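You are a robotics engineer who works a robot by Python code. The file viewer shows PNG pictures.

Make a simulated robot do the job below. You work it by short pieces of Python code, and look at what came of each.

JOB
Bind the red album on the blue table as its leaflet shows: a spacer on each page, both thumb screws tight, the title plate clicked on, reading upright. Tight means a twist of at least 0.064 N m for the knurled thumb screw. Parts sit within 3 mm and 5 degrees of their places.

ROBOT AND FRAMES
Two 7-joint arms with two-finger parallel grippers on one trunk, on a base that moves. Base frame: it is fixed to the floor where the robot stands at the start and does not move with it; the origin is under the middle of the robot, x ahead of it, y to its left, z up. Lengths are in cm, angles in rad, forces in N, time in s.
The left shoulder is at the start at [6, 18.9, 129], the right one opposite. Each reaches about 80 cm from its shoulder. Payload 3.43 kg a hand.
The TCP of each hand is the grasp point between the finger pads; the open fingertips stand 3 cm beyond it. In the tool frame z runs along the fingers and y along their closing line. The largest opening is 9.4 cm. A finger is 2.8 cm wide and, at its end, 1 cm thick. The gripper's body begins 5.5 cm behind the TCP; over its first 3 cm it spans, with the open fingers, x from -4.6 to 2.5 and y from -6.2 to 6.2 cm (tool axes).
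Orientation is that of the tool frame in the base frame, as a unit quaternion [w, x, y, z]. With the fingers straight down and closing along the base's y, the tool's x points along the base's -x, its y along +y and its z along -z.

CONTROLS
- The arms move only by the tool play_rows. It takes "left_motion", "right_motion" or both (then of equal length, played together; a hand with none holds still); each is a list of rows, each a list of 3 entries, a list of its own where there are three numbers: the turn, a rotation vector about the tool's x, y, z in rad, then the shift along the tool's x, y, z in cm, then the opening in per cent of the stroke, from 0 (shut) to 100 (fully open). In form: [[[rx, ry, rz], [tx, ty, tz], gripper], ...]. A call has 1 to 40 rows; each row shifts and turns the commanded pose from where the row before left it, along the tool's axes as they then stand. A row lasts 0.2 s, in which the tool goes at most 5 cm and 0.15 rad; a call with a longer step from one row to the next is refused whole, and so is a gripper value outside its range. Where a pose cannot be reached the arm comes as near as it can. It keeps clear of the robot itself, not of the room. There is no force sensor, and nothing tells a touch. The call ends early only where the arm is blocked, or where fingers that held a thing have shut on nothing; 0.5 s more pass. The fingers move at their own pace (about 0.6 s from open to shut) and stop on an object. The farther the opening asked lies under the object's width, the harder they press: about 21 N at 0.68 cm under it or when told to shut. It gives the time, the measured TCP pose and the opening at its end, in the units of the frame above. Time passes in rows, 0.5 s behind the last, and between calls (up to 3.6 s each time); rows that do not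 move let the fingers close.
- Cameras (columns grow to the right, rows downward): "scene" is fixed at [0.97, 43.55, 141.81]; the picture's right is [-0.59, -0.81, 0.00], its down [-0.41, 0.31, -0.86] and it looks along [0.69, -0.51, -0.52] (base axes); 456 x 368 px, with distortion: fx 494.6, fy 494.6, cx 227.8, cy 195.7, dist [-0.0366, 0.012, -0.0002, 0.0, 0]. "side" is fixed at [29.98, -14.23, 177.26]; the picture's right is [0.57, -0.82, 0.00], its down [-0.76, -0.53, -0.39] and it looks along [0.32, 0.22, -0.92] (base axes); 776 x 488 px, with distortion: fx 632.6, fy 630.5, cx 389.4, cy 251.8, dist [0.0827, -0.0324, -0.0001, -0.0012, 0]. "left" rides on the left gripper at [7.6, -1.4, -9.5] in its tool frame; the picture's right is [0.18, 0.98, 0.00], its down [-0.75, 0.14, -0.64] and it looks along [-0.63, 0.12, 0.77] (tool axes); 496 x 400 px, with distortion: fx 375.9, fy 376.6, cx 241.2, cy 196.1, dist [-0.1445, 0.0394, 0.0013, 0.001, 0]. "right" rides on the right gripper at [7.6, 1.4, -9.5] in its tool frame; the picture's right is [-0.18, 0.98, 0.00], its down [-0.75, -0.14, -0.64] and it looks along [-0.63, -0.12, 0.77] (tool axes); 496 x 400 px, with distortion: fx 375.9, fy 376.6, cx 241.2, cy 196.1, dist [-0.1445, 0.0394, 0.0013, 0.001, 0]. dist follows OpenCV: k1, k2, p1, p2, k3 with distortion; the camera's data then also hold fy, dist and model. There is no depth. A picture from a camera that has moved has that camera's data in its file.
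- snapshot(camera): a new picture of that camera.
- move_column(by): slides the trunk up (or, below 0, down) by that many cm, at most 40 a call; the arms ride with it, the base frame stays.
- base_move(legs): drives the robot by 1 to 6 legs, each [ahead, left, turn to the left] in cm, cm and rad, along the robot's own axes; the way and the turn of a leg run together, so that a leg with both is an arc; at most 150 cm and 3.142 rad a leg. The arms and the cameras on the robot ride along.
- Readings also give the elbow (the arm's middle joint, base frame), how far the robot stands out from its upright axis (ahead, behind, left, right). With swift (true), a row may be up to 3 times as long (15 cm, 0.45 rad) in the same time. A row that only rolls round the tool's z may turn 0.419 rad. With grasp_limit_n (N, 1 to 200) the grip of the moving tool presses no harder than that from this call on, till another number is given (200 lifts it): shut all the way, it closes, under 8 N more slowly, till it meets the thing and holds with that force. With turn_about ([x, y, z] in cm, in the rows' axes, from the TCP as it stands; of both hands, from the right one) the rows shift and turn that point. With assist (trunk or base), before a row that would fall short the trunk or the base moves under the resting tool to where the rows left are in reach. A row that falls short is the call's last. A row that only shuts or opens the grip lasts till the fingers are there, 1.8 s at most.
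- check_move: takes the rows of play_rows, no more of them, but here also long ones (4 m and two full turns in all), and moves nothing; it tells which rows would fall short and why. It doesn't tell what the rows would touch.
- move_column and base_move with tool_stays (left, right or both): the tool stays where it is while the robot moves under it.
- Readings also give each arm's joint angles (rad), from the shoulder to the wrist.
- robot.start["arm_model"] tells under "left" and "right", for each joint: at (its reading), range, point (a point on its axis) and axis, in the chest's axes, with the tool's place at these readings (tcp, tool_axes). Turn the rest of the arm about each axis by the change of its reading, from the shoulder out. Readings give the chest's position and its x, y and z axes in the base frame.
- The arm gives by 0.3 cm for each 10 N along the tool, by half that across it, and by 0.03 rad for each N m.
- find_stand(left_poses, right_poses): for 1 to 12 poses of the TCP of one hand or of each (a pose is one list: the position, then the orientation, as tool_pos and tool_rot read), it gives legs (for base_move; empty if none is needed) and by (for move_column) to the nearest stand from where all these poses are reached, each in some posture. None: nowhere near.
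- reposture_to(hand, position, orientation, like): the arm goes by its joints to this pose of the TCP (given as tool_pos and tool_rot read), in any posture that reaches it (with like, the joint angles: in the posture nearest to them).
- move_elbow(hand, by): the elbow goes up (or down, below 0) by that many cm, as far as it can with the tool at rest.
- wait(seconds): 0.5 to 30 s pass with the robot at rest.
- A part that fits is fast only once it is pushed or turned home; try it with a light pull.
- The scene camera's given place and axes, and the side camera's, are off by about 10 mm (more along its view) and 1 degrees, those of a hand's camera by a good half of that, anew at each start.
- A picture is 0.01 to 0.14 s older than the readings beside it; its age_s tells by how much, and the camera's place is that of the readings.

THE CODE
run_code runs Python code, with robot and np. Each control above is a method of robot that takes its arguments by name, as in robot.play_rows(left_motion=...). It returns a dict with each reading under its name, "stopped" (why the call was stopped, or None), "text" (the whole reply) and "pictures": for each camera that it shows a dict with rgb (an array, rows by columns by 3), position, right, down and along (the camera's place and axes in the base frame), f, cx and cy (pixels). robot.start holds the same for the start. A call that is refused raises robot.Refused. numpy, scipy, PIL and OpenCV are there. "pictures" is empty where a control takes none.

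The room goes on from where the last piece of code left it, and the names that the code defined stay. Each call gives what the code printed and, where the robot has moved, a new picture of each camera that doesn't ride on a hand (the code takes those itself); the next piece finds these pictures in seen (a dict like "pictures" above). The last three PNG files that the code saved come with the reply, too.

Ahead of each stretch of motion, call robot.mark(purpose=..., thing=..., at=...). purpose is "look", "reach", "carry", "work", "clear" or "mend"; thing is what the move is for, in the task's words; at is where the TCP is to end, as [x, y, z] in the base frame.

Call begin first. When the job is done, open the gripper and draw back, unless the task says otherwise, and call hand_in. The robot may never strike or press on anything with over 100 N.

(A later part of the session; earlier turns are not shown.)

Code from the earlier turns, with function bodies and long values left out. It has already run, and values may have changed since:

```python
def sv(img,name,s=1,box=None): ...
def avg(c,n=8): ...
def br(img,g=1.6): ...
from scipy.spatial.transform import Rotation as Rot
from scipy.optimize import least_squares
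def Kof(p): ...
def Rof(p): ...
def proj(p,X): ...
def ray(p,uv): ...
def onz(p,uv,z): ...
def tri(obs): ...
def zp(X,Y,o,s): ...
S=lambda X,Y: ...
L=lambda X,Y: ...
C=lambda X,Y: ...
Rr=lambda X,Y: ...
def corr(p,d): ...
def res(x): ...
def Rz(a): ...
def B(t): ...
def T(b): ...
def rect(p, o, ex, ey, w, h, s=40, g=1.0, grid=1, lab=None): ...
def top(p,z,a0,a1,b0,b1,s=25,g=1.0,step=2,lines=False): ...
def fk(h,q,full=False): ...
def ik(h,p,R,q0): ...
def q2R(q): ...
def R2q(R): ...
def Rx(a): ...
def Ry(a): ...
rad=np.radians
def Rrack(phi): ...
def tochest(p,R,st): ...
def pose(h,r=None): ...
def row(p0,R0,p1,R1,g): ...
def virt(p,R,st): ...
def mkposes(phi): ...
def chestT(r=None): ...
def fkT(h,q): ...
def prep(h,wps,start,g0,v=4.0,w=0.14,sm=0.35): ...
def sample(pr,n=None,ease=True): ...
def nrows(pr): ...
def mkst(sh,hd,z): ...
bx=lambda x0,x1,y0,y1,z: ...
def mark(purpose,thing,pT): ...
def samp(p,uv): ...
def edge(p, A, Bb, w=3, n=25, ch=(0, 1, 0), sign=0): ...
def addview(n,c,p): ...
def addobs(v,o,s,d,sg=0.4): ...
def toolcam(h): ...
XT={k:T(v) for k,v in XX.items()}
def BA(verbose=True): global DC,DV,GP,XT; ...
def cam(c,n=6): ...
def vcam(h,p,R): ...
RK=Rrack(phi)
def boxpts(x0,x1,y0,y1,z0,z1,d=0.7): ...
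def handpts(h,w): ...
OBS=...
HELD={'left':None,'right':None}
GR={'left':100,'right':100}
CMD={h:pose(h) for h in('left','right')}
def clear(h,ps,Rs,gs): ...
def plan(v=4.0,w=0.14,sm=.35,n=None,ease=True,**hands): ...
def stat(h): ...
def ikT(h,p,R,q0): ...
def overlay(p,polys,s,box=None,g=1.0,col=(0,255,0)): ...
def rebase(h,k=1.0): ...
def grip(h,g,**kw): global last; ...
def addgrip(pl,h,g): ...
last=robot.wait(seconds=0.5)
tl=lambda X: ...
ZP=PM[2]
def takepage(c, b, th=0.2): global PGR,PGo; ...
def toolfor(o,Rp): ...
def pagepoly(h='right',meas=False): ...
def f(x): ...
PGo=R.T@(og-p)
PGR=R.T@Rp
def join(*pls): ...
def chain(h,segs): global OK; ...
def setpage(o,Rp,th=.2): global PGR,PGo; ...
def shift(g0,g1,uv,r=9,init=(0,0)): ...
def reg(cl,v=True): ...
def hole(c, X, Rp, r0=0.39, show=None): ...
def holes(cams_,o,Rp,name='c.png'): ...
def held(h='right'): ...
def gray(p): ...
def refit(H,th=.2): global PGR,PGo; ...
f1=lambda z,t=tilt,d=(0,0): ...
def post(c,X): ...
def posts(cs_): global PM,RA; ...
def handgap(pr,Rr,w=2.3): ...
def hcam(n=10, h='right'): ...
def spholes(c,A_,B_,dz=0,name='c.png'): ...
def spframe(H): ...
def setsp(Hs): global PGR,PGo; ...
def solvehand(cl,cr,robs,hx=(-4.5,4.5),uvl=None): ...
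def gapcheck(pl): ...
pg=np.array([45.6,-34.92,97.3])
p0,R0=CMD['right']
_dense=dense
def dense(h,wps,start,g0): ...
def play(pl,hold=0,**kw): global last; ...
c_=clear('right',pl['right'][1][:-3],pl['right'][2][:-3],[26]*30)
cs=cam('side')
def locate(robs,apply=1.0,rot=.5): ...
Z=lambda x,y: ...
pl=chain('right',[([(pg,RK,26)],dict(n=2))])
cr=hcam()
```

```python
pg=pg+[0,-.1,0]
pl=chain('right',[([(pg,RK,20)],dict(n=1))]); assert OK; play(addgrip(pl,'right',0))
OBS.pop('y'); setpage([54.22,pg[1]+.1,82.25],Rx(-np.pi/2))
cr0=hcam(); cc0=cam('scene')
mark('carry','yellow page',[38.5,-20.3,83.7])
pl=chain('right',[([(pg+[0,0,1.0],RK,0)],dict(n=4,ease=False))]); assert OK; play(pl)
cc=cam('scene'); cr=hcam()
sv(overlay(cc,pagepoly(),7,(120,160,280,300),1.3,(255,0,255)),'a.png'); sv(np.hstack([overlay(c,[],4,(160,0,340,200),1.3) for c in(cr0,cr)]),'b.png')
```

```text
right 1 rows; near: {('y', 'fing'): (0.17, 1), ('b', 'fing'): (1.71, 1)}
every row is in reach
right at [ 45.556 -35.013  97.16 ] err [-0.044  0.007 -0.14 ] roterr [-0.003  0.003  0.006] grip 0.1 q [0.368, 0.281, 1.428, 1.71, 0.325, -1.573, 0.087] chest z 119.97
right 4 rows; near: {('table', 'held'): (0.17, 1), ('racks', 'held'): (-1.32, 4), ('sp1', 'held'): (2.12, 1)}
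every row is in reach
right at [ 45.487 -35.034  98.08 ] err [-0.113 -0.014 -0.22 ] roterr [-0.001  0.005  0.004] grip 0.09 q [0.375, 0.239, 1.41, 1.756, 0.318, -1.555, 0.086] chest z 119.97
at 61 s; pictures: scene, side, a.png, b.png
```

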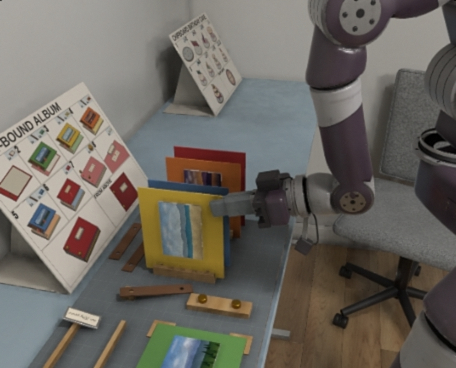

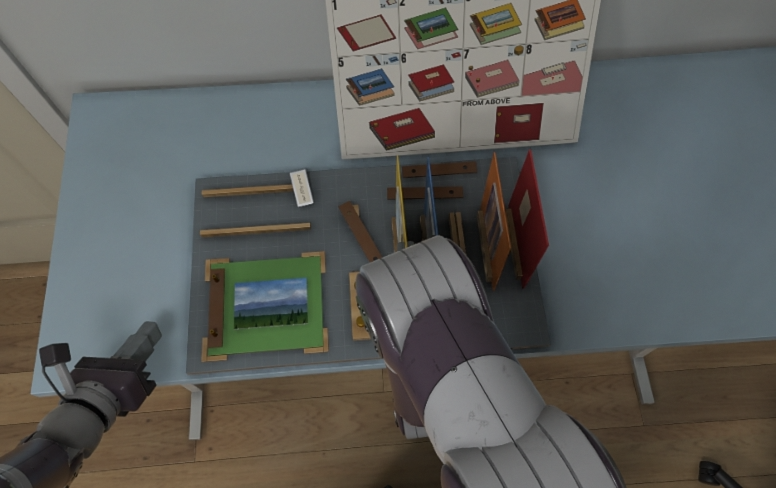

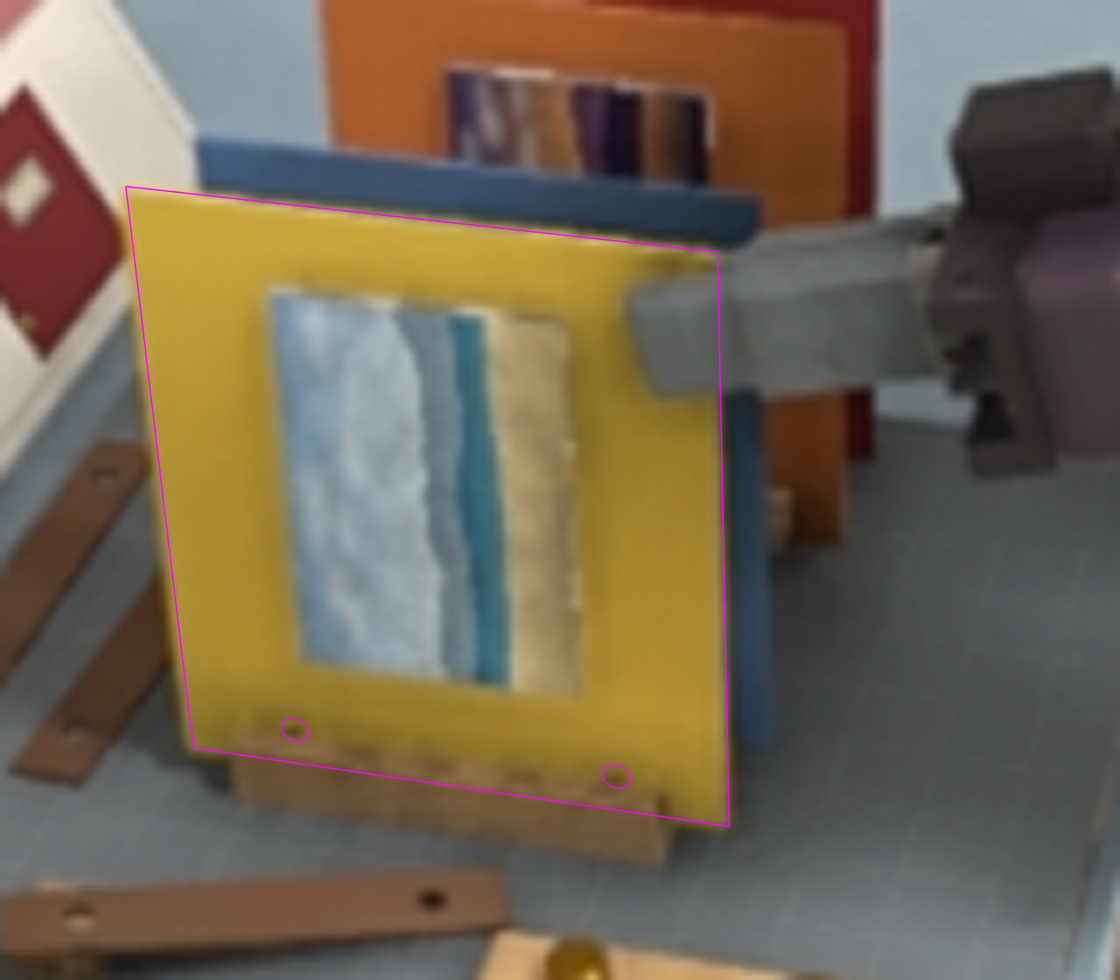

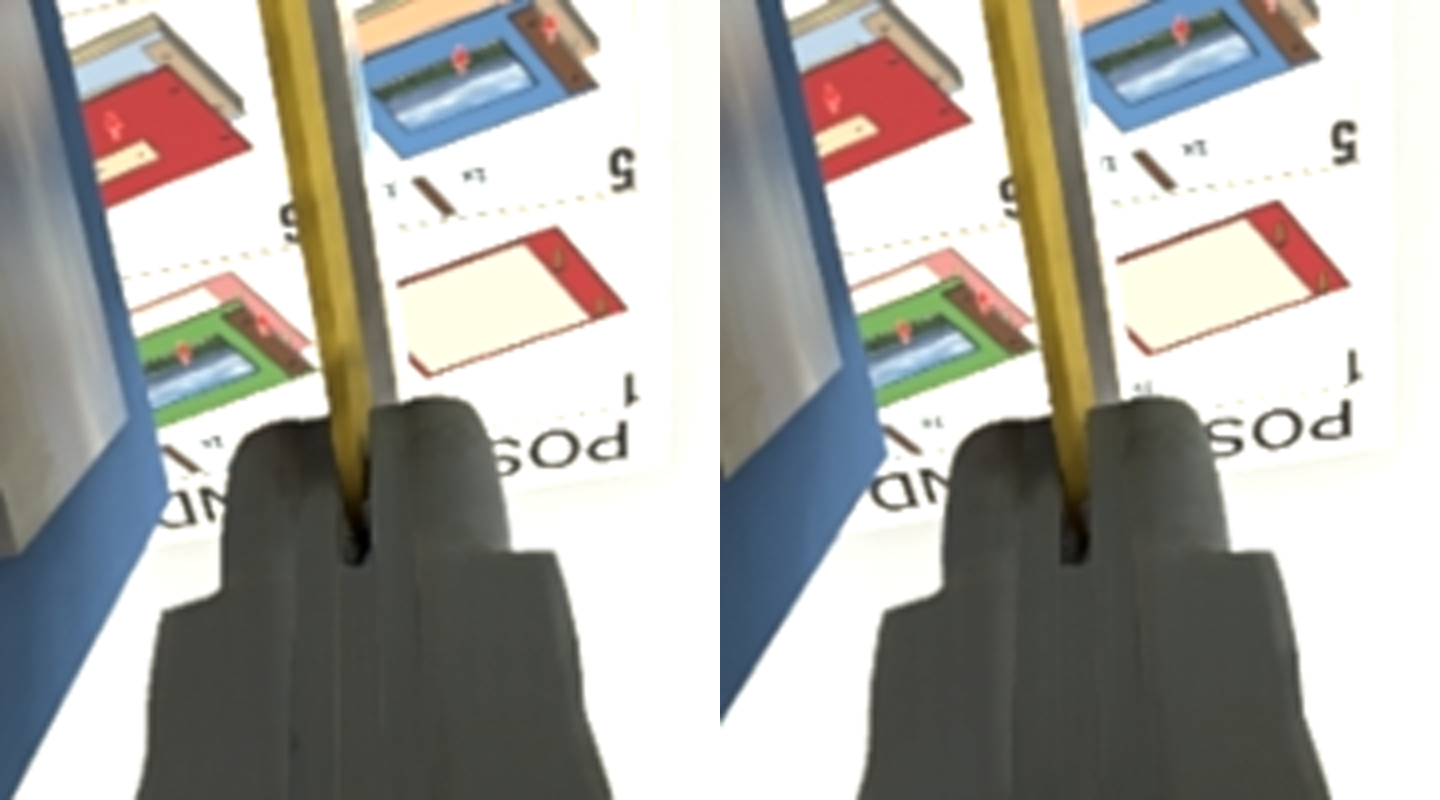

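```python
def slipcheck(ch,w=8):
    cc=cam('scene'); q=pagepoly()[0]
    e1=np.median(edge(cc,q[2]*.95+q[3]*.05,q[2]*.7+q[3]*.3,w=w,ch=ch)[1]); e2=np.median(edge(cc,q[2]*.45+q[3]*.55,q[2]*.25+q[3]*.75,w=w,ch=ch)[1]); print('top edge off px',e1,e2)
    sv(overlay(cc,pagepoly(),4,(100,40,330,300),1.3,(255,0,255)),'b.png'); return max(abs(e1),abs(e2))<1.6
pl=chain('right',[([(pg+[0,0,2.8],RK,0)],dict(n=5,ease=False))]); assert OK; play(pl)
assert slipcheck((1,0,-1),4)
cl=reg(cam('left',10),False); cs=cam('side'); posts([cl,cs])
ph,Rh=f1(ZP+1.0); OBS['album']=(39.7,55,-21.7,-4,80,81.85); OBS.pop('photo')
pl=chain('right',[([(pg+[.5,0,5],RK,0),([45,-28.5,98],Rx(rad(45))@RK,0),(ph+[0,0,3],Rh,0),(ph,Rh,0)],dict(sm=.5,v=3.5))]); gapcheck(pl); assert OK; play(pl)
cl=reg(cam('left',10)); cs=cam('side'); H=holes([cl,cs],*held())
sv(overlay(cl,pagepoly(),4,(230,0,496,265),1.15,(255,0,255)),'a.png')
```

```text
right 5 rows; near: {('table', 'held'): (1.23, 1), ('racks', 'held'): (-1.12, 1), ('sp1', 'held'): (2.12, 1)}
every row is in reach
right at [ 45.426 -35.062  99.94 ] err [-0.174 -0.042 -0.16 ] roterr [-0.005  0.007  0.003] grip 0.09 q [0.379, 0.166, 1.377, 1.836, 0.314, -1.532, 0.072] chest z 119.97
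top edge off px 0.09999999999998188 -0.3000000000000167
post_n [42.842 -5.33  83.72 ] [array([42.842, -5.3  , 83.72 ]), array([42.832, -5.29 , 83.72 ])]
post_f [51.847 -5.327 83.722] [array([51.847, -5.307, 83.722]), array([51.837, -5.327, 83.722])]
right 13 rows; near: {('racks', 'held'): (1.26, 1), ('sp1', 'held'): (2.14, 3), ('holder', 'held'): (2.19, 3), ('posts', 'held'): (0.76, 13), ('table', 'body'): (2.28, 13)}
every row is in reach
gap to left hand 12.66480298736953
right at [ 38.496 -20.383  85.8  ] err [-0.197 -0.092 -0.133] roterr [-0.004  0.     0.006] grip 0.09 q [-0.374, 1.019, 1.449, 0.962, 0.834, -1.742, 1.695] chest z 119.57
[([0.8700000047683716, -0.47999998927116394], 1.0), ([0.6800000071525574, -0.5299999713897705], 0.999), ([0.8199999928474426, -0.6600000262260437], 1.0), ([-0.029999999329447746, -0.7699999809265137], 0.999), ([0.6200000047683716, -0.3100000023841858], 0.999), ([0.4399999976158142, -0.3799999952316284], 0.999), ([0.5400000214576721, -0.6899999976158142], 0.903)]
hole [42.692 -5.587 84.403] vs post [-0.146 -0.29   0.683] [array([-0. , -0.1]), array([0., 0.])] [np.float64(0.326), np.float64(0.341)]
hole [51.697 -5.55  84.389] vs post [-0.147 -0.237  0.667] [array([-0. , -0.1]), array([0., 0.])] [np.float64(0.326), np.float64(0.337)]
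dist 9.005009206335421
at 65 s; pictures: scene, side, b.png, c.png, a.png
```

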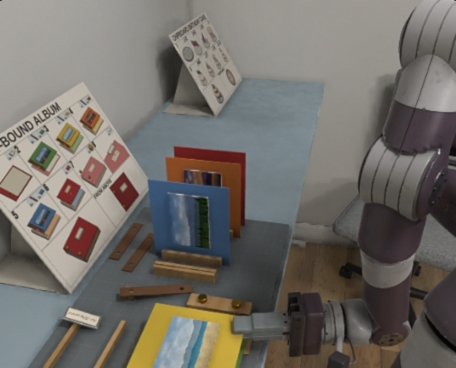

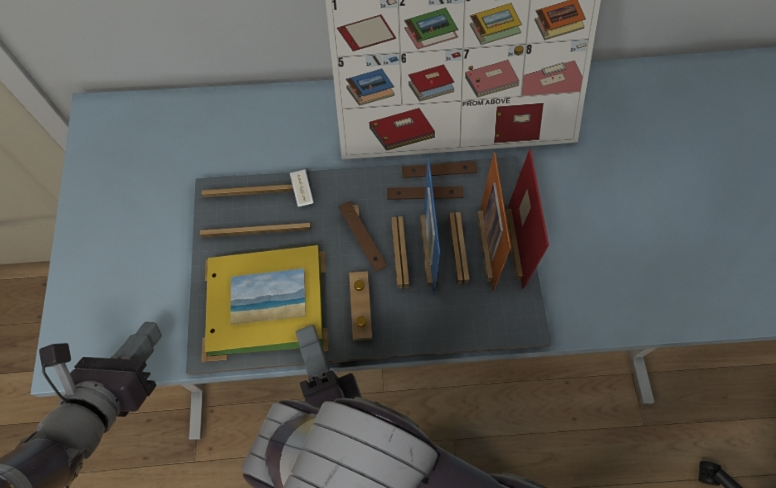

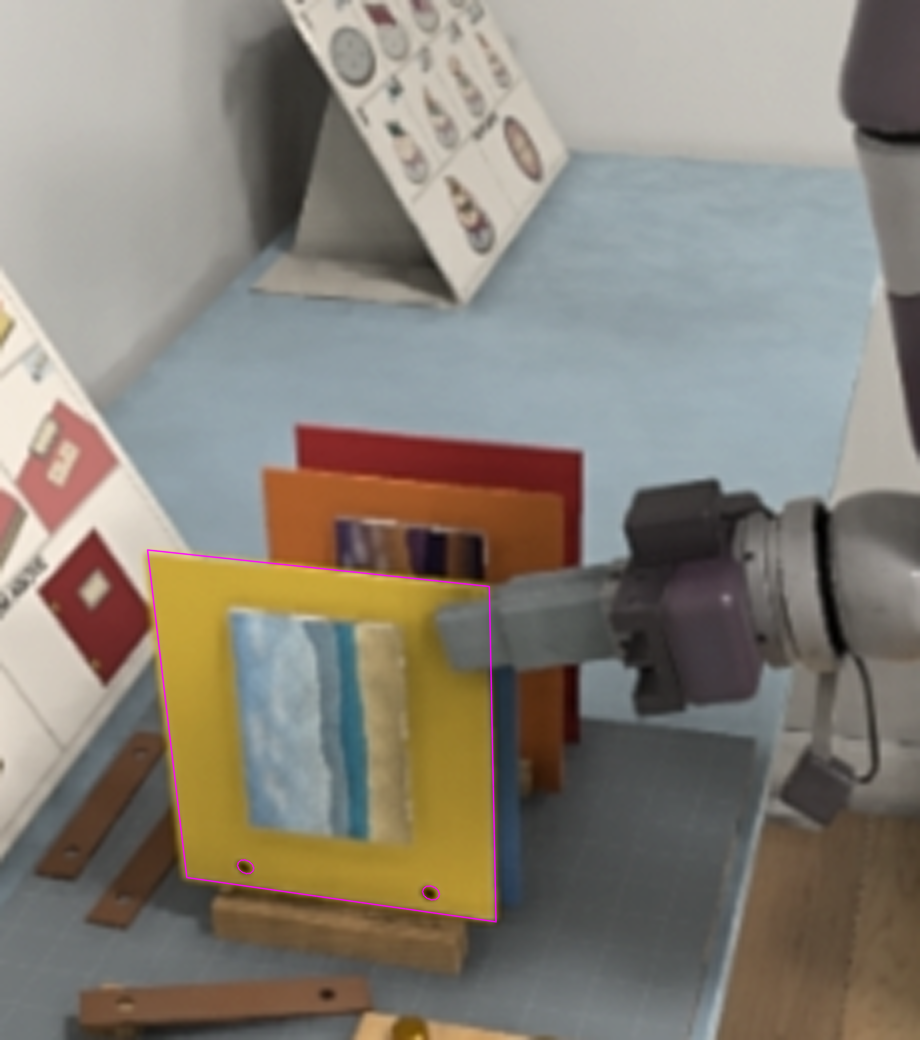

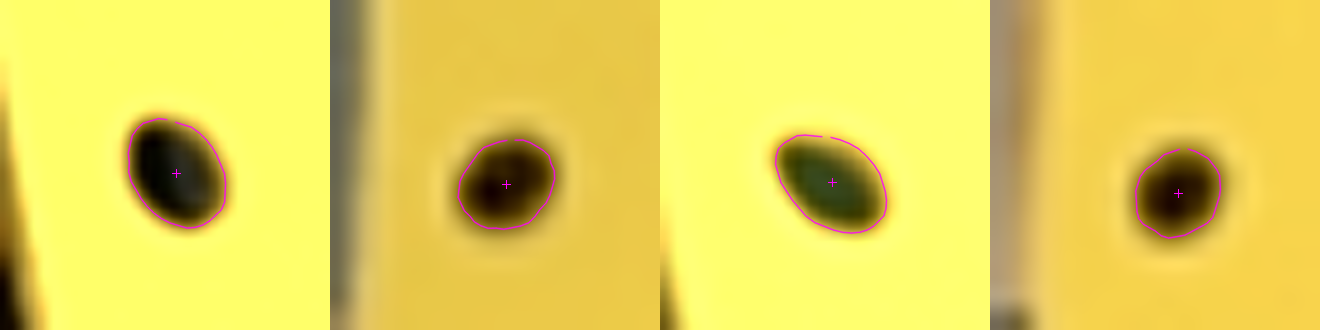

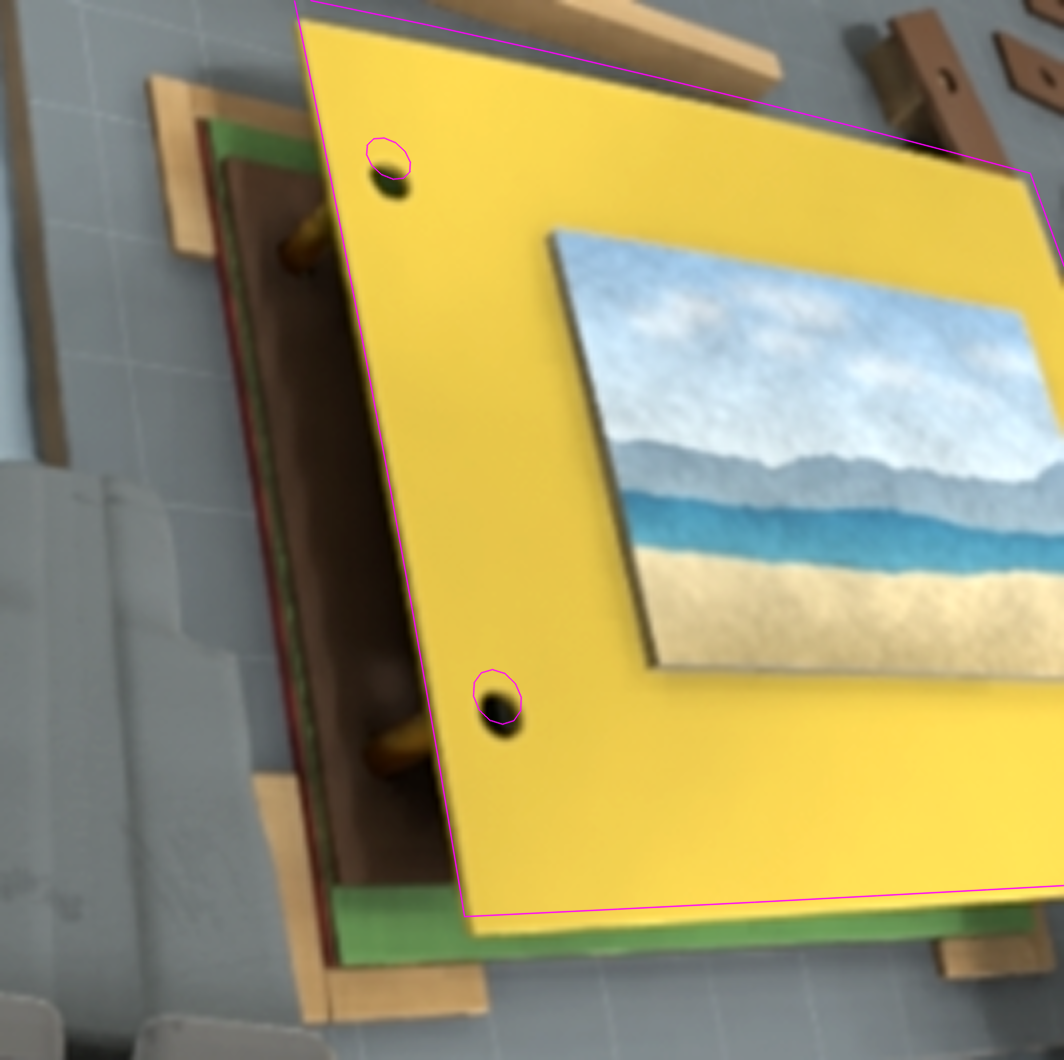

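```python
p,R=CMD['right']; o_,Rp_=held(); CMD['right']=(p+[-.13,-.03,-.14],Rot.from_rotvec([-.004,.003,.005]).as_matrix()@R)
refit(H)
pl=chain('right',[([(*f1(ZP+.42),0)],dict(n=2))]); assert OK; play(pl)
cl=reg(cam('left',10),False); cs=cam('side'); H=holes([cl,cs],*held())
```

```text
right 2 rows; near: {('table', 'body'): (2.36, 2), ('posts', 'held'): (0.27, 2), ('album', 'held'): (2.08, 2), ('album', 'fing'): (2.31, 2)}
every row is in reach
right at [ 38.669 -20.046  85.53 ] err [ 0.049 -0.035  0.064] roterr [ 0.003  0.004 -0.002] grip 0.09 q [-0.379, 1.031, 1.436, 0.946, 0.845, -1.726, 1.693] chest z 119.58
hole [43.029 -5.233 84.195] vs post [0.191 0.063 0.475] [array([0. , 0.2]), array([-0. , -0.1])] [np.float64(0.329), np.float64(0.343)]
hole [52.037 -5.281 84.117] vs post [0.194 0.032 0.396] [array([0. , 0.1]), array([-0., -0.])] [np.float64(0.326), np.float64(0.332)]
dist 9.008642585682948
at 67 s; pictures: scene, side, c.png
```

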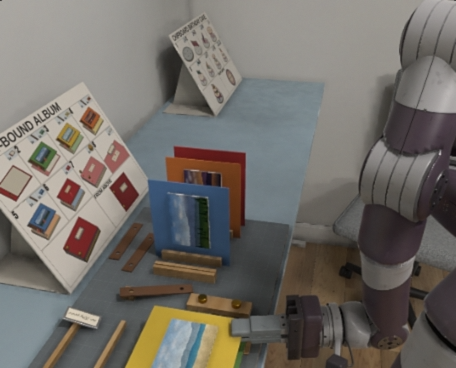

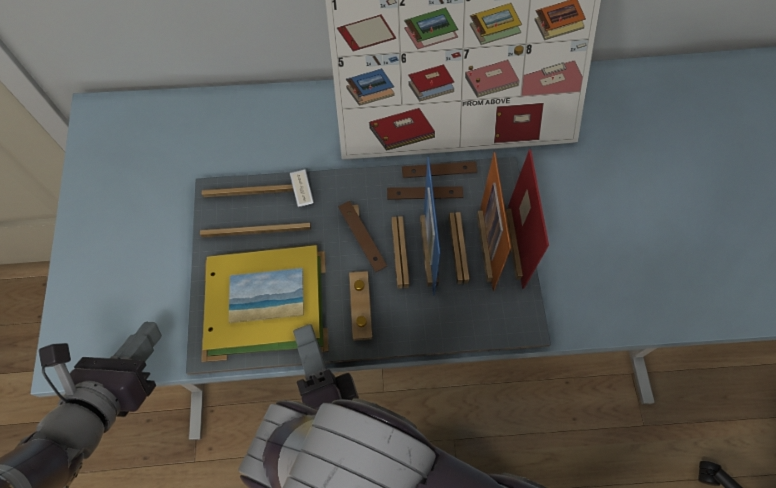

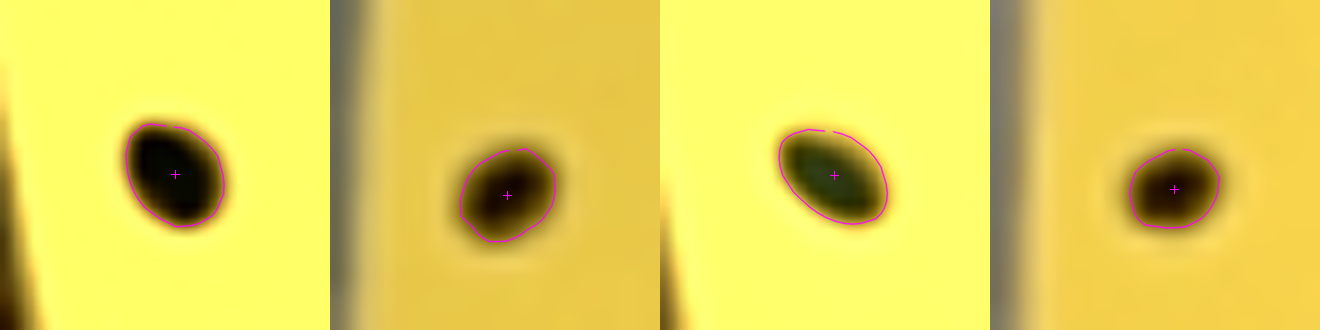

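```python
cl=reg(cam('left',10),False); cs=cam('side'); H=holes([cl,cs],*held())
last=robot.wait(seconds=0.5); stat('right')
cl=reg(cam('left',10),False); cs=cam('side'); H=holes([cl,cs],*held())
```

```text
hole [43.028 -5.233 84.195] vs post [0.19  0.064 0.475] [array([0. , 0.2]), array([-0. , -0.1])] [np.float64(0.329), np.float64(0.344)]
hole [52.038 -5.281 84.117] vs post [0.195 0.033 0.395] [array([0. , 0.1]), array([-0., -0.])] [np.float64(0.326), np.float64(0.332)]
dist 9.010357221055388
right at [ 38.661 -20.039  85.54 ] err [ 0.041 -0.028  0.074] roterr [ 0.003  0.004 -0.002] grip 0.09 q [-0.379, 1.031, 1.436, 0.946, 0.845, -1.726, 1.693] chest z 119.58
hole [42.98  -5.274 84.209] vs post [0.141 0.022 0.489] [array([0. , 0.2]), array([-0. , -0.1])] [np.float64(0.334), np.float64(0.343)]
hole [51.981 -5.32  84.121] vs post [ 0.138 -0.007  0.399] [array([-0., -0.]), array([0., 0.])] [np.float64(0.324), np.float64(0.336)]
dist 9.001915276990001
at 67 s; pictures: scene, side, c.png
```

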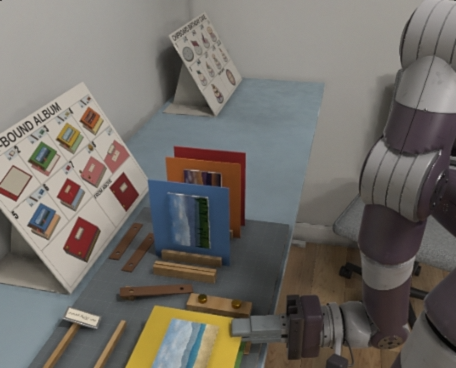

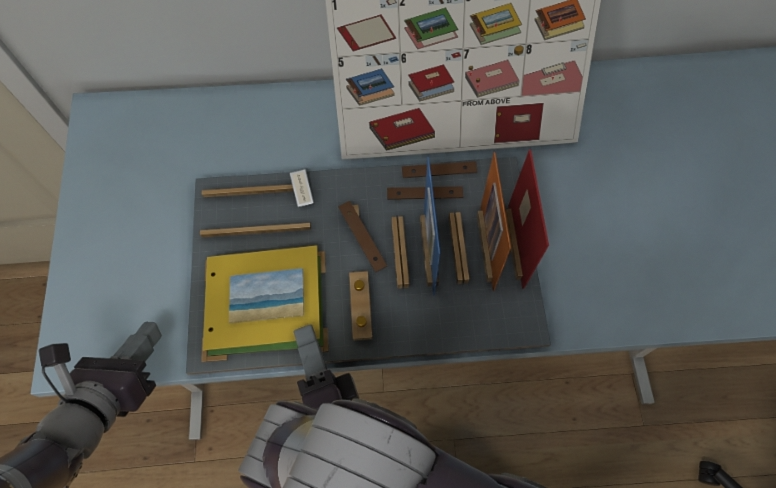

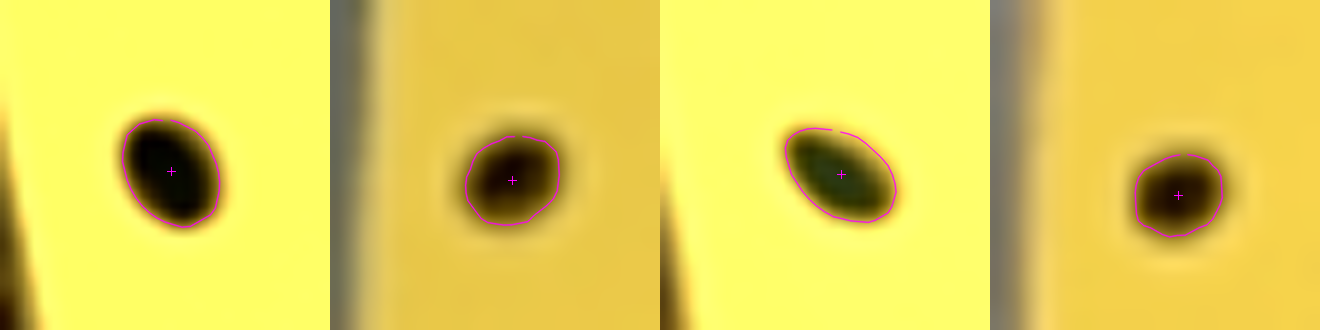

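```python
def settle(t=.5):
    global last
    last=robot.wait(seconds=t)
def measure():
    global cl,cs,H
    settle(); cl=reg(cam('left',10),False); cs=cam('side'); H=holes([cl,cs],*held()); return np.linalg.norm((H-[XT['post_n'],XT['post_f']])[:,:2],axis=1).max()
def refit(H,k=1.0,kr=.6):
    global PGo,PGR
    o,Rp=held(); x=H[1]-H[0]; x/=np.linalg.norm(x); ax=np.cross(Rp[:,0],x)
    Rp=Rot.from_rotvec(kr*ax).as_matrix()@Rp; p,R=CMD['right']; PGo=R.T@(o+k*(H.mean(0)-o)-p); PGR=R.T@Rp
refit(H,.9)
pl=chain('right',[([(*f1(ZP+.34),0)],dict(n=1))]); assert OK; play(pl)
e=measure(); print(e)
if e<.07:
    refit(H,.6)
    pl=chain('right',[([(*f1(ZP-.35),0)],dict(n=3,ease=False))]); assert OK; play(pl)
cl=reg(cam('left',10),False); sv(overlay(cl,pagepoly(),4,(230,0,496,265),1.0,(255,0,255)),'a.png')
```

```text
right 1 rows; near: {('album', 'fing'): (2.2, 1), ('table', 'body'): (2.4, 1), ('posts', 'held'): (0.16, 1), ('album', 'held'): (1.96, 1)}
every row is in reach
right at [ 38.425 -20.091  85.3  ] err [-0.091 -0.056 -0.012] roterr [ 0.003 -0.001 -0.   ] grip 0.09 q [-0.382, 1.052, 1.433, 0.929, 0.845, -1.74, 1.693] chest z 119.58
hole [42.804 -5.258 84.075] vs post [-0.034  0.038  0.355] [array([-0. , -0.1]), array([0., 0.])] [np.float64(0.335), np.float64(0.353)]
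hole [51.79  -5.259 84.094] vs post [-0.054  0.054  0.372] [array([0. , 0.1]), array([-0., -0.])] [np.float64(0.331), np.float64(0.346)]
dist 8.985896309032467
0.07611851721098173
at 68 s; pictures: scene, side, c.png, a.png
```

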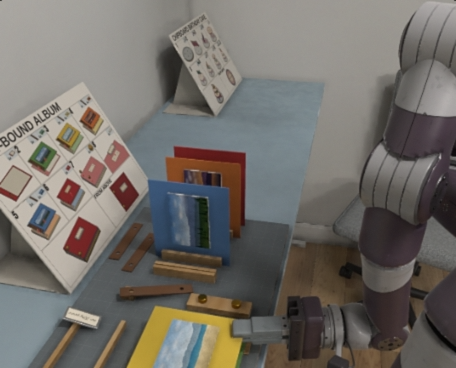

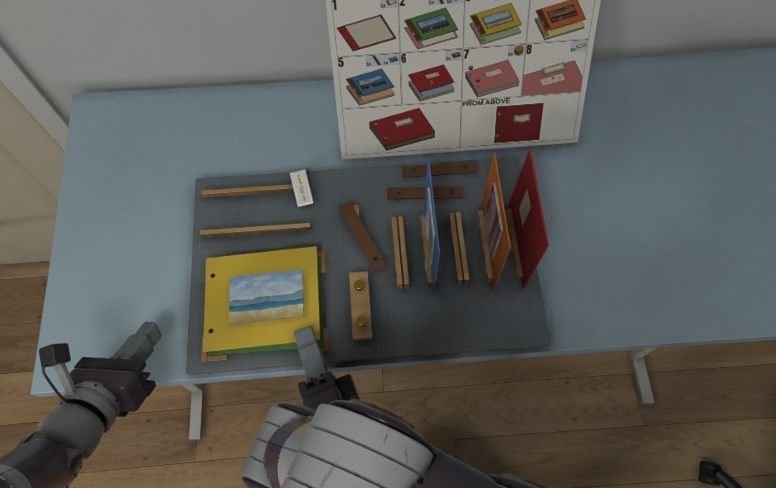

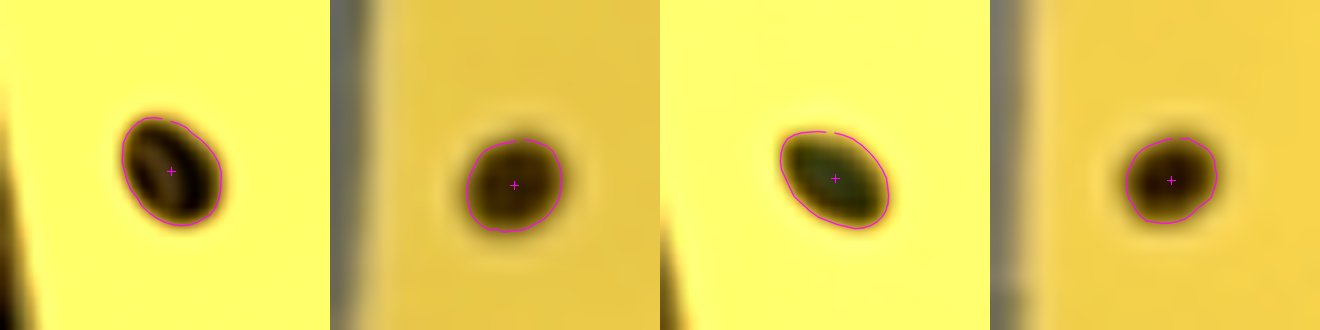

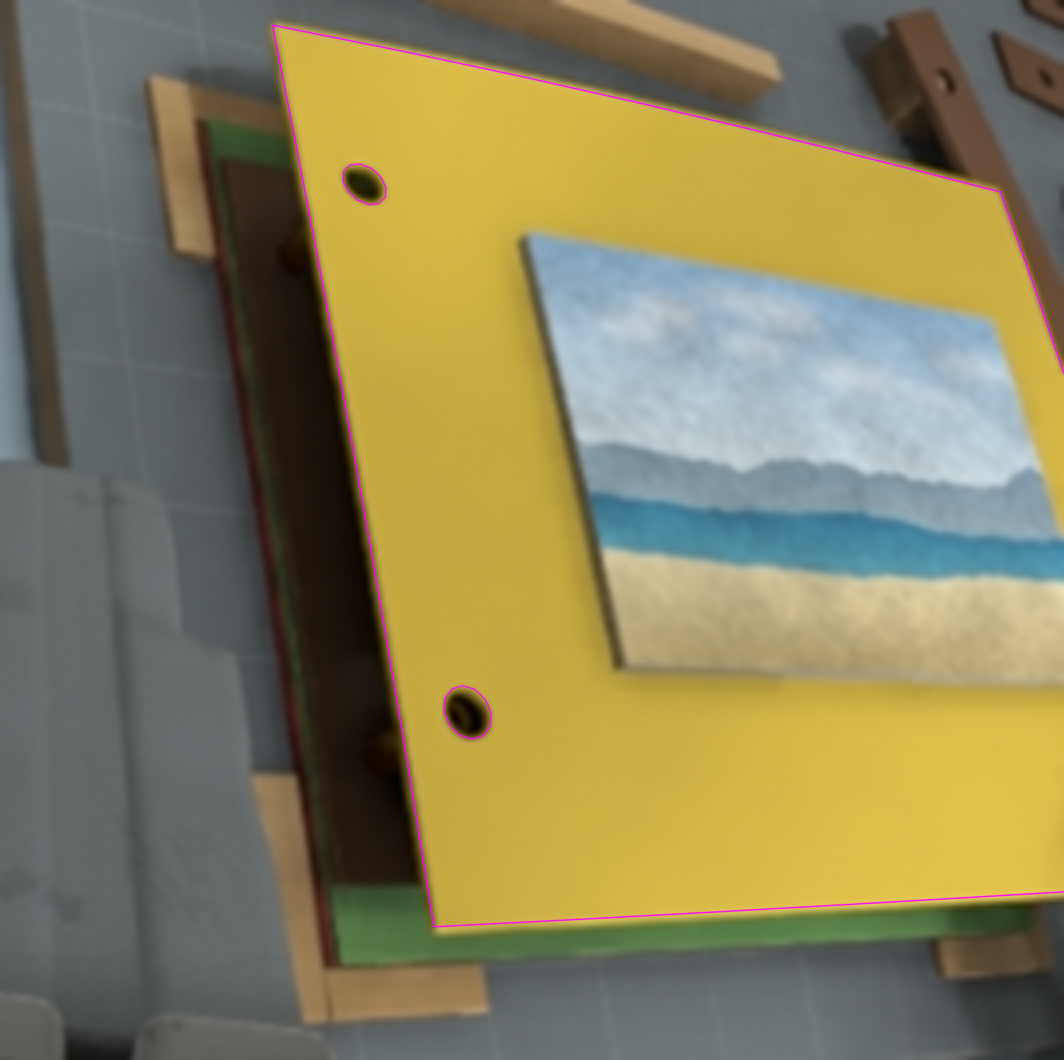

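```python
refit(H,.6,.3)
pl=chain('right',[([(*f1(ZP-.3),0)],dict(n=3,ease=False))]); assert OK; play(pl)
cl=reg(cam('left',10),False); sv(overlay(cl,pagepoly(),4,(230,0,496,265),1.0,(255,0,255)),'a.png')
```

```text
right 3 rows; near: {('table', 'fing'): (1.96, 3), ('album', 'fing'): (1.6, 3), ('table', 'body'): (2.42, 3), ('posts', 'held'): (-0.02, 3), ('album', 'held'): (1.31, 3), ('table', 'held'): (2.11, 3)}
every row is in reach
right at [ 38.51  -20.239  84.66 ] err [-0.025 -0.181 -0.004] roterr [ 0.006 -0.003  0.002] grip 0.09 q [-0.374, 1.093, 1.421, 0.901, 0.836, -1.744, 1.695] chest z 119.58
at 69 s; pictures: scene, side, a.png
```

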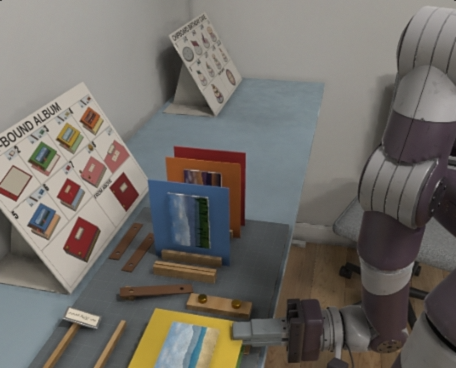

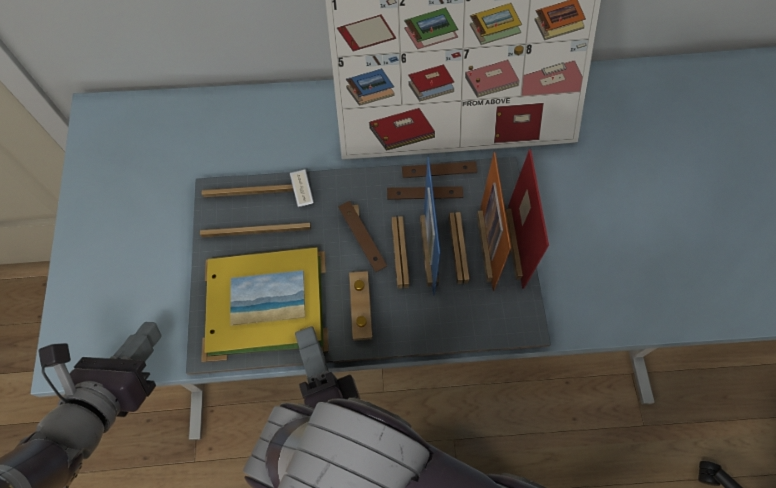

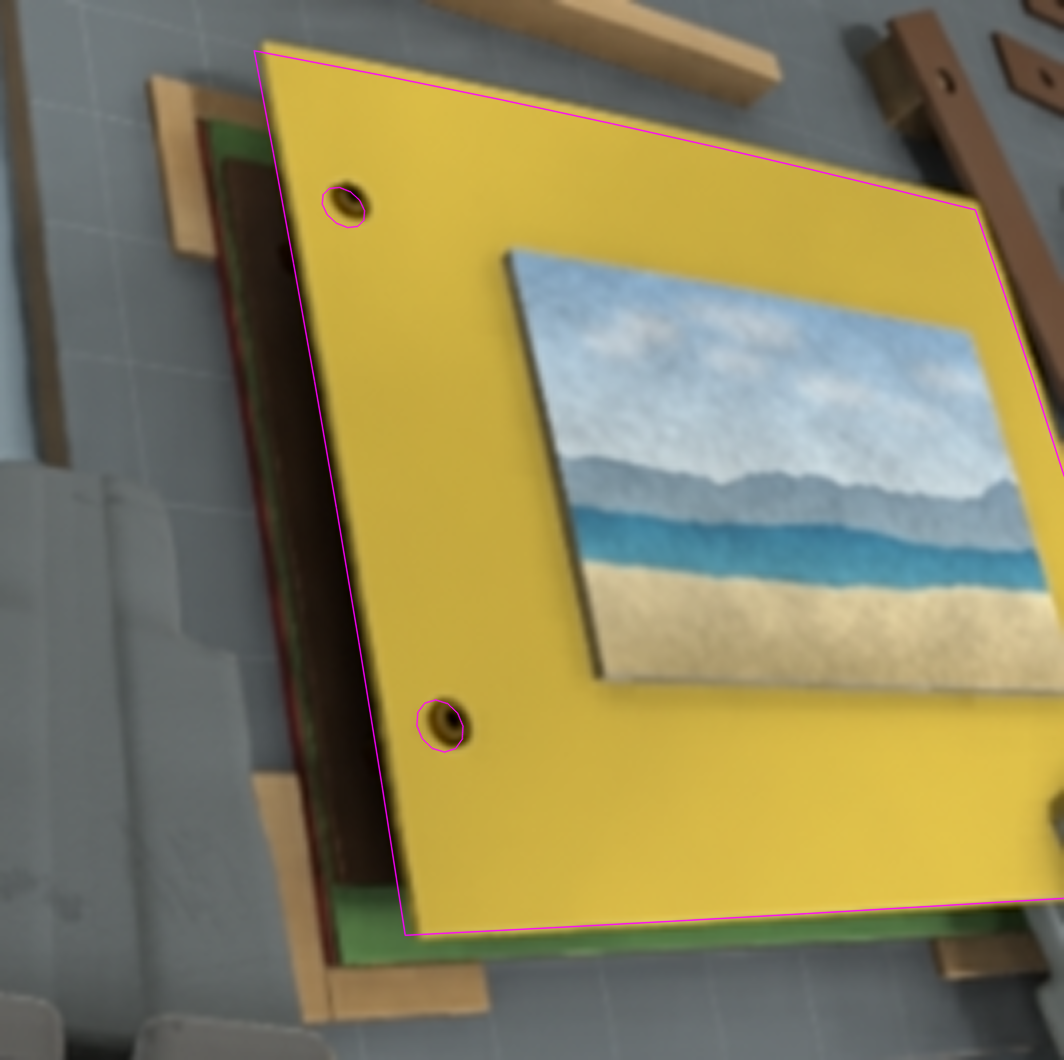

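```python
def spine_z(cl,ch=None):
    # height of the held sheet's spine edge against the commanded one, in px of the left picture
    q=pagepoly()[0]; return np.median(edge(cl,q[0]*.9+q[1]*.1,q[0]*.1+q[1]*.9,w=12,ch=ch)[1])
print(spine_z(cl))
pl=chain('right',[([(*f1(ZP-.8),0)],dict(n=2,ease=False))]); assert OK; play(pl)
cl=reg(cam('left',6),False); e=spine_z(cl); print(e); assert abs(e)<4
p1,R1=f1(82.15)
pl=chain('right',[([(p1,R1,0)],dict(n=2,ease=False))]); assert OK; play(pl)
cl=reg(cam('left',6),False); sv(overlay(cl,pagepoly(),4,(255,0,496,265),1.0,(255,0,255)),'b.png')
def release_page(name):
    global cl,cs
    p1,R1=CMD['right']; HELD['right']=None
    p2=p1+[0,0,.25]; p3=p2+[-2.9,-1.6,0]
    pl=chain('right',[([(p2,R1,8)],dict(n=1)),([(p2,R1,8)],dict(n=1)),([(p3,R1,8)],dict(n=4))]); assert OK; mark('clear',name,p3); play(pl)
    cl=reg(cam('left',10),False); cs=cam('side'); posts([cl,cs])
    sv(overlay(cl,[XT['post_n'],XT['post_f']],4,(255,0,496,265),1.1,(255,0,255)),'a.png')
release_page('yellow page')
```

```text
1.899999999999947
right 2 rows; near: {('table', 'fing'): (1.46, 2), ('album', 'fing'): (1.1, 2), ('table', 'body'): (2.3, 2), ('table', 'held'): (1.61, 2), ('posts', 'held'): (-0.02, 2), ('album', 'held'): (0.81, 2)}
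every row is in reach
right at [ 38.539 -20.094  84.11 ] err [ 0.003 -0.036 -0.054] roterr [ 0.004 -0.001  0.002] grip 0.09 q [-0.38, 1.115, 1.412, 0.885, 0.845, -1.738, 1.689] chest z 119.58
1.09999999999995
right 2 rows; near: {('table', 'fing'): (0.68, 2), ('album', 'fing'): (0.33, 2), ('table', 'body'): (1.97, 2), ('table', 'held'): (0.84, 2), ('posts', 'held'): (-0.02, 2), ('album', 'held'): (0.08, 2)}
every row is in reach
right at [ 38.526 -20.11   83.39 ] err [-0.009 -0.051 -0.003] roterr [ 0.004 -0.001  0.002] grip 0.09 q [-0.382, 1.157, 1.395, 0.855, 0.846, -1.735, 1.688] chest z 119.58
right 6 rows; near: {('table', 'fing'): (0.48, 1), ('album', 'fing'): (0.12, 1), ('table', 'body'): (2.0, 1)}
every row is in reach
right at [ 35.669 -21.674  83.64 ] err [ 0.034 -0.016 -0.003] roterr [0.004 0.    0.005] grip 0.79 q [-0.51, 1.147, 1.452, 0.876, 0.979, -1.744, 1.765] chest z 119.58
post_n [42.838 -5.297 83.72 ] [array([42.818, -5.297, 83.72 ]), array([42.838, -5.277, 83.72 ])]
post_f [51.843 -5.313 83.722] [array([51.833, -5.313, 83.722]), array([51.833, -5.303, 83.722])]
at 72 s; pictures: scene, side, b.png, a.png
```

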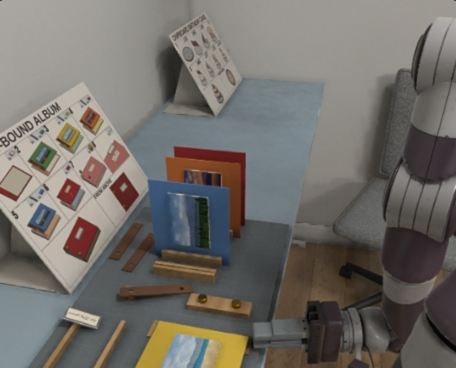

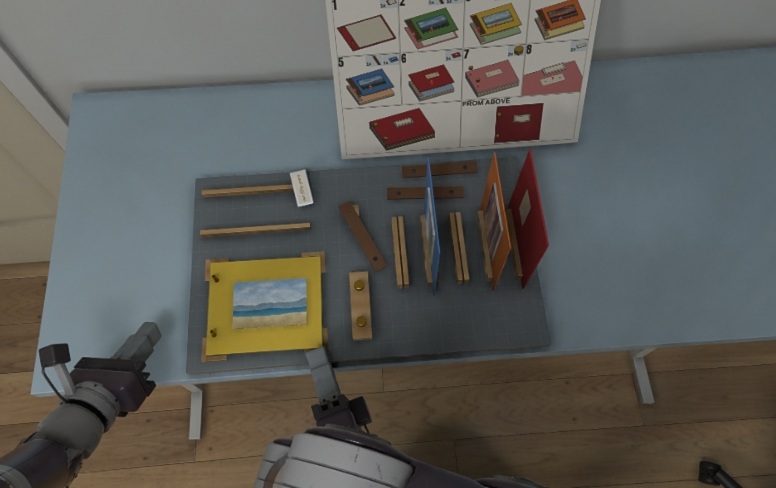

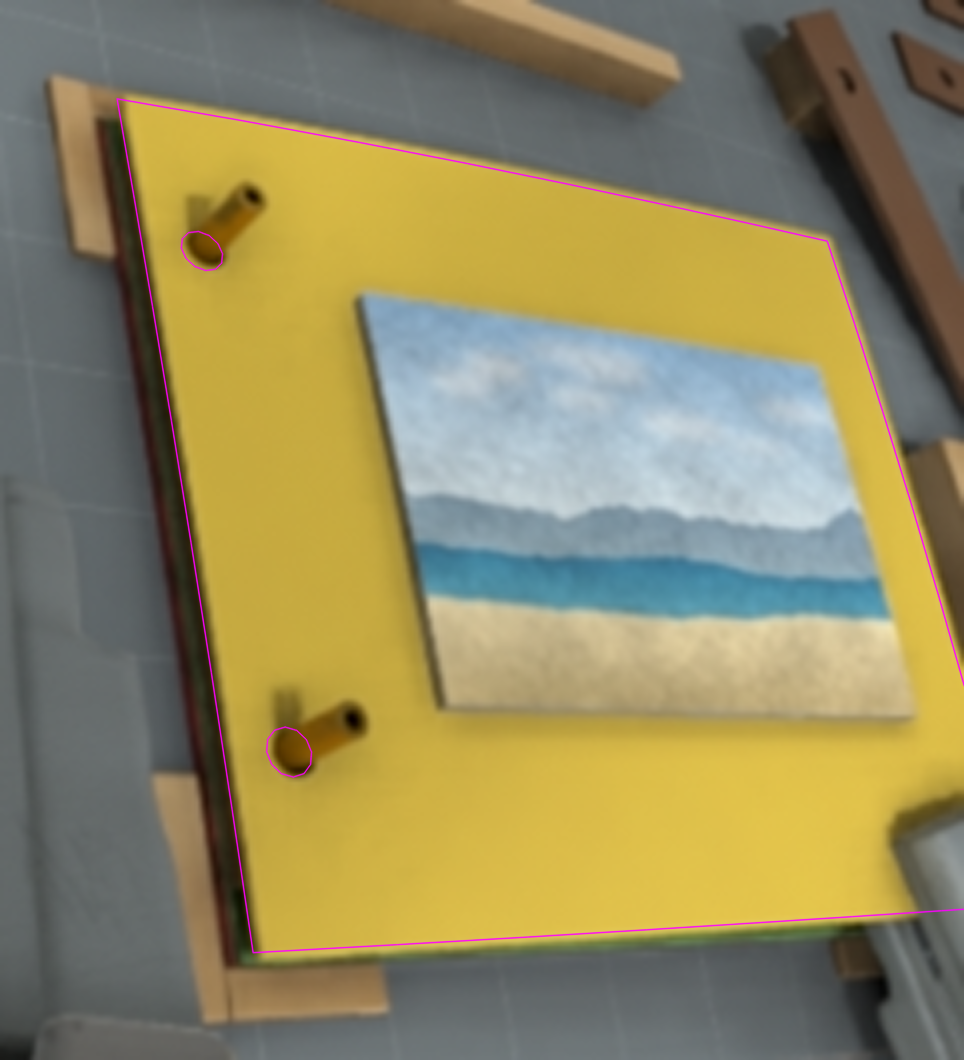

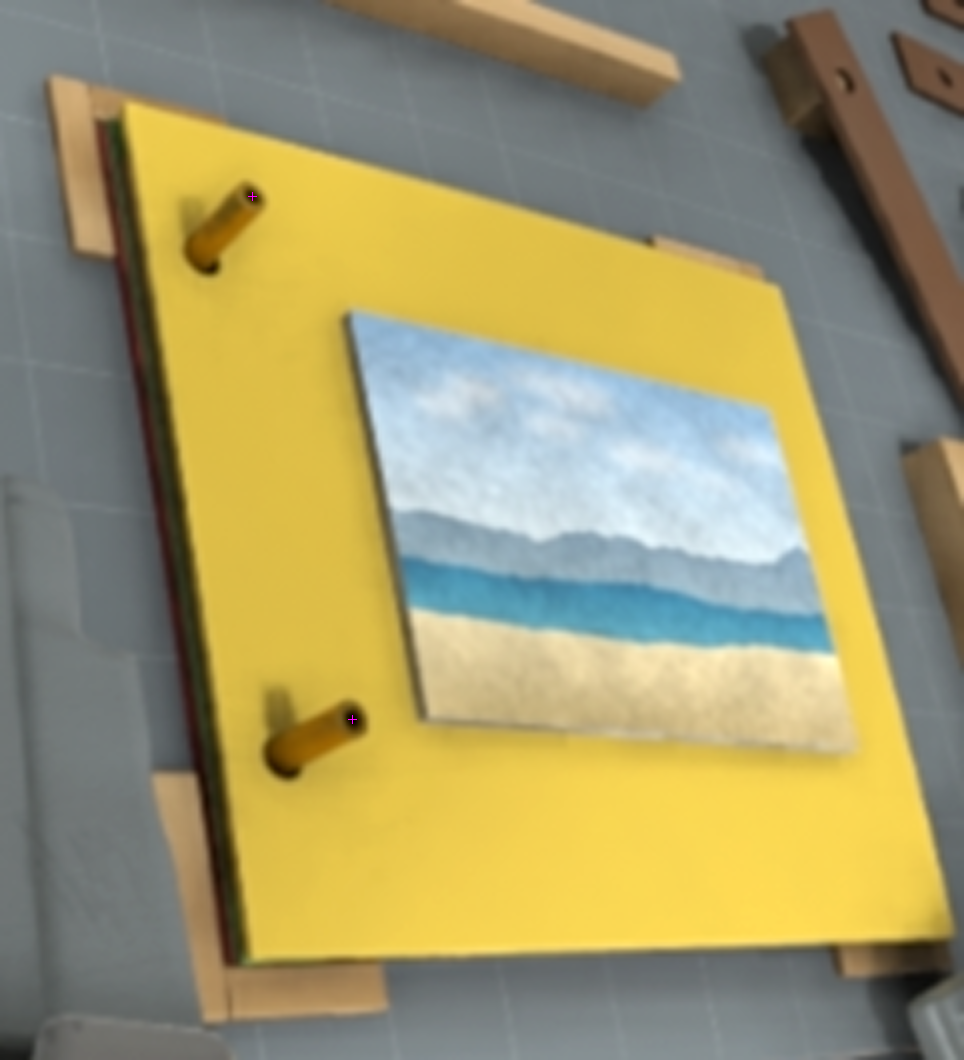

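```python
OBS['album']=(39.6,55,-21.9,-4,80,82.35)
Hs=np.array([XT['sp1_a'],XT['sp1_b']]); Rg=spframe(Hs); pg=Hs.mean(0)+Rg@[.6,0,-2.55]; hv=pg-Rg[:,2]*2.6; print(pg,hv)
sp1box=OBS.pop('sp1'); OBS['block']=(60.5,63.6,-28.6,-26.3,80,82.5)
p0,R0=CMD['right']
pl=chain('right',[([(p0+[1.5,-.5,5.5],R0,15),(hv+[-1,0,3],Rg,45,'j',[0,0,6]),(hv,Rg,45)],dict(sm=.6,w=.13))]); print(pl['right'][1]); assert OK
mark('reach','spacer',pg); play(pl)
cr=hcam(); sv(overlay(cr,[Hs[0],Hs[1]],2.5,None,1.2,(255,0,255)),'a.png')
H=spholes(cr,Hs[0],Hs[1],1.05)
```

```text
[ 56.867 -29.382  84.623] [ 56.599 -29.505  87.206]
right 21 rows; near: {('table', 'fing'): (1.58, 1), ('album', 'fing'): (0.76, 9), ('racks', 'fing'): (1.22, 21)}
every row is in reach
[[ 35.635 -21.658  83.643]
 [ 36.167 -21.817  85.478]
 [ 37.91  -21.829  88.461]
 [ 39.681 -21.244  88.233]
 [ 41.283 -20.592  87.768]
 [ 42.803 -19.93   87.42 ]
 [ 44.244 -19.302  87.196]
 [ 45.608 -18.751  87.085]
 [ 46.897 -18.323  87.069]
 [ 48.112 -18.055  87.129]
 [ 49.253 -17.977  87.246]
 [ 50.319 -18.112  87.403]
 [ 51.305 -18.474  87.588]
 [ 52.208 -19.073  87.796]
 [ 53.024 -19.916  88.024]
 [ 53.744 -21.003  88.276]
 [ 54.361 -22.337  88.562]
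 [ 54.865 -23.914  88.894]
 [ 55.244 -25.732  89.289]
 [ 55.533 -27.776  89.64 ]
 [ 56.153 -29.265  88.448]
 [ 56.599 -29.505  87.206]]
right at [ 56.638 -29.778  87.21 ] err [ 0.039 -0.273  0.004] roterr [-0.002  0.004  0.003] grip 4.11 q [0.494, 0.969, 0.314, 1.398, 0.068, 0.351, -0.283] chest z 120.22
[[ 53.569 -30.56   81.754]
 [ 61.713 -26.877  82.804]] [(array([244.204,  19.743]), np.float64(0.3875200677521936)), (array([274.25 , 199.449]), np.float64(0.39674321324836465))]
at 77 s; pictures: scene, side, a.png, c.png
```

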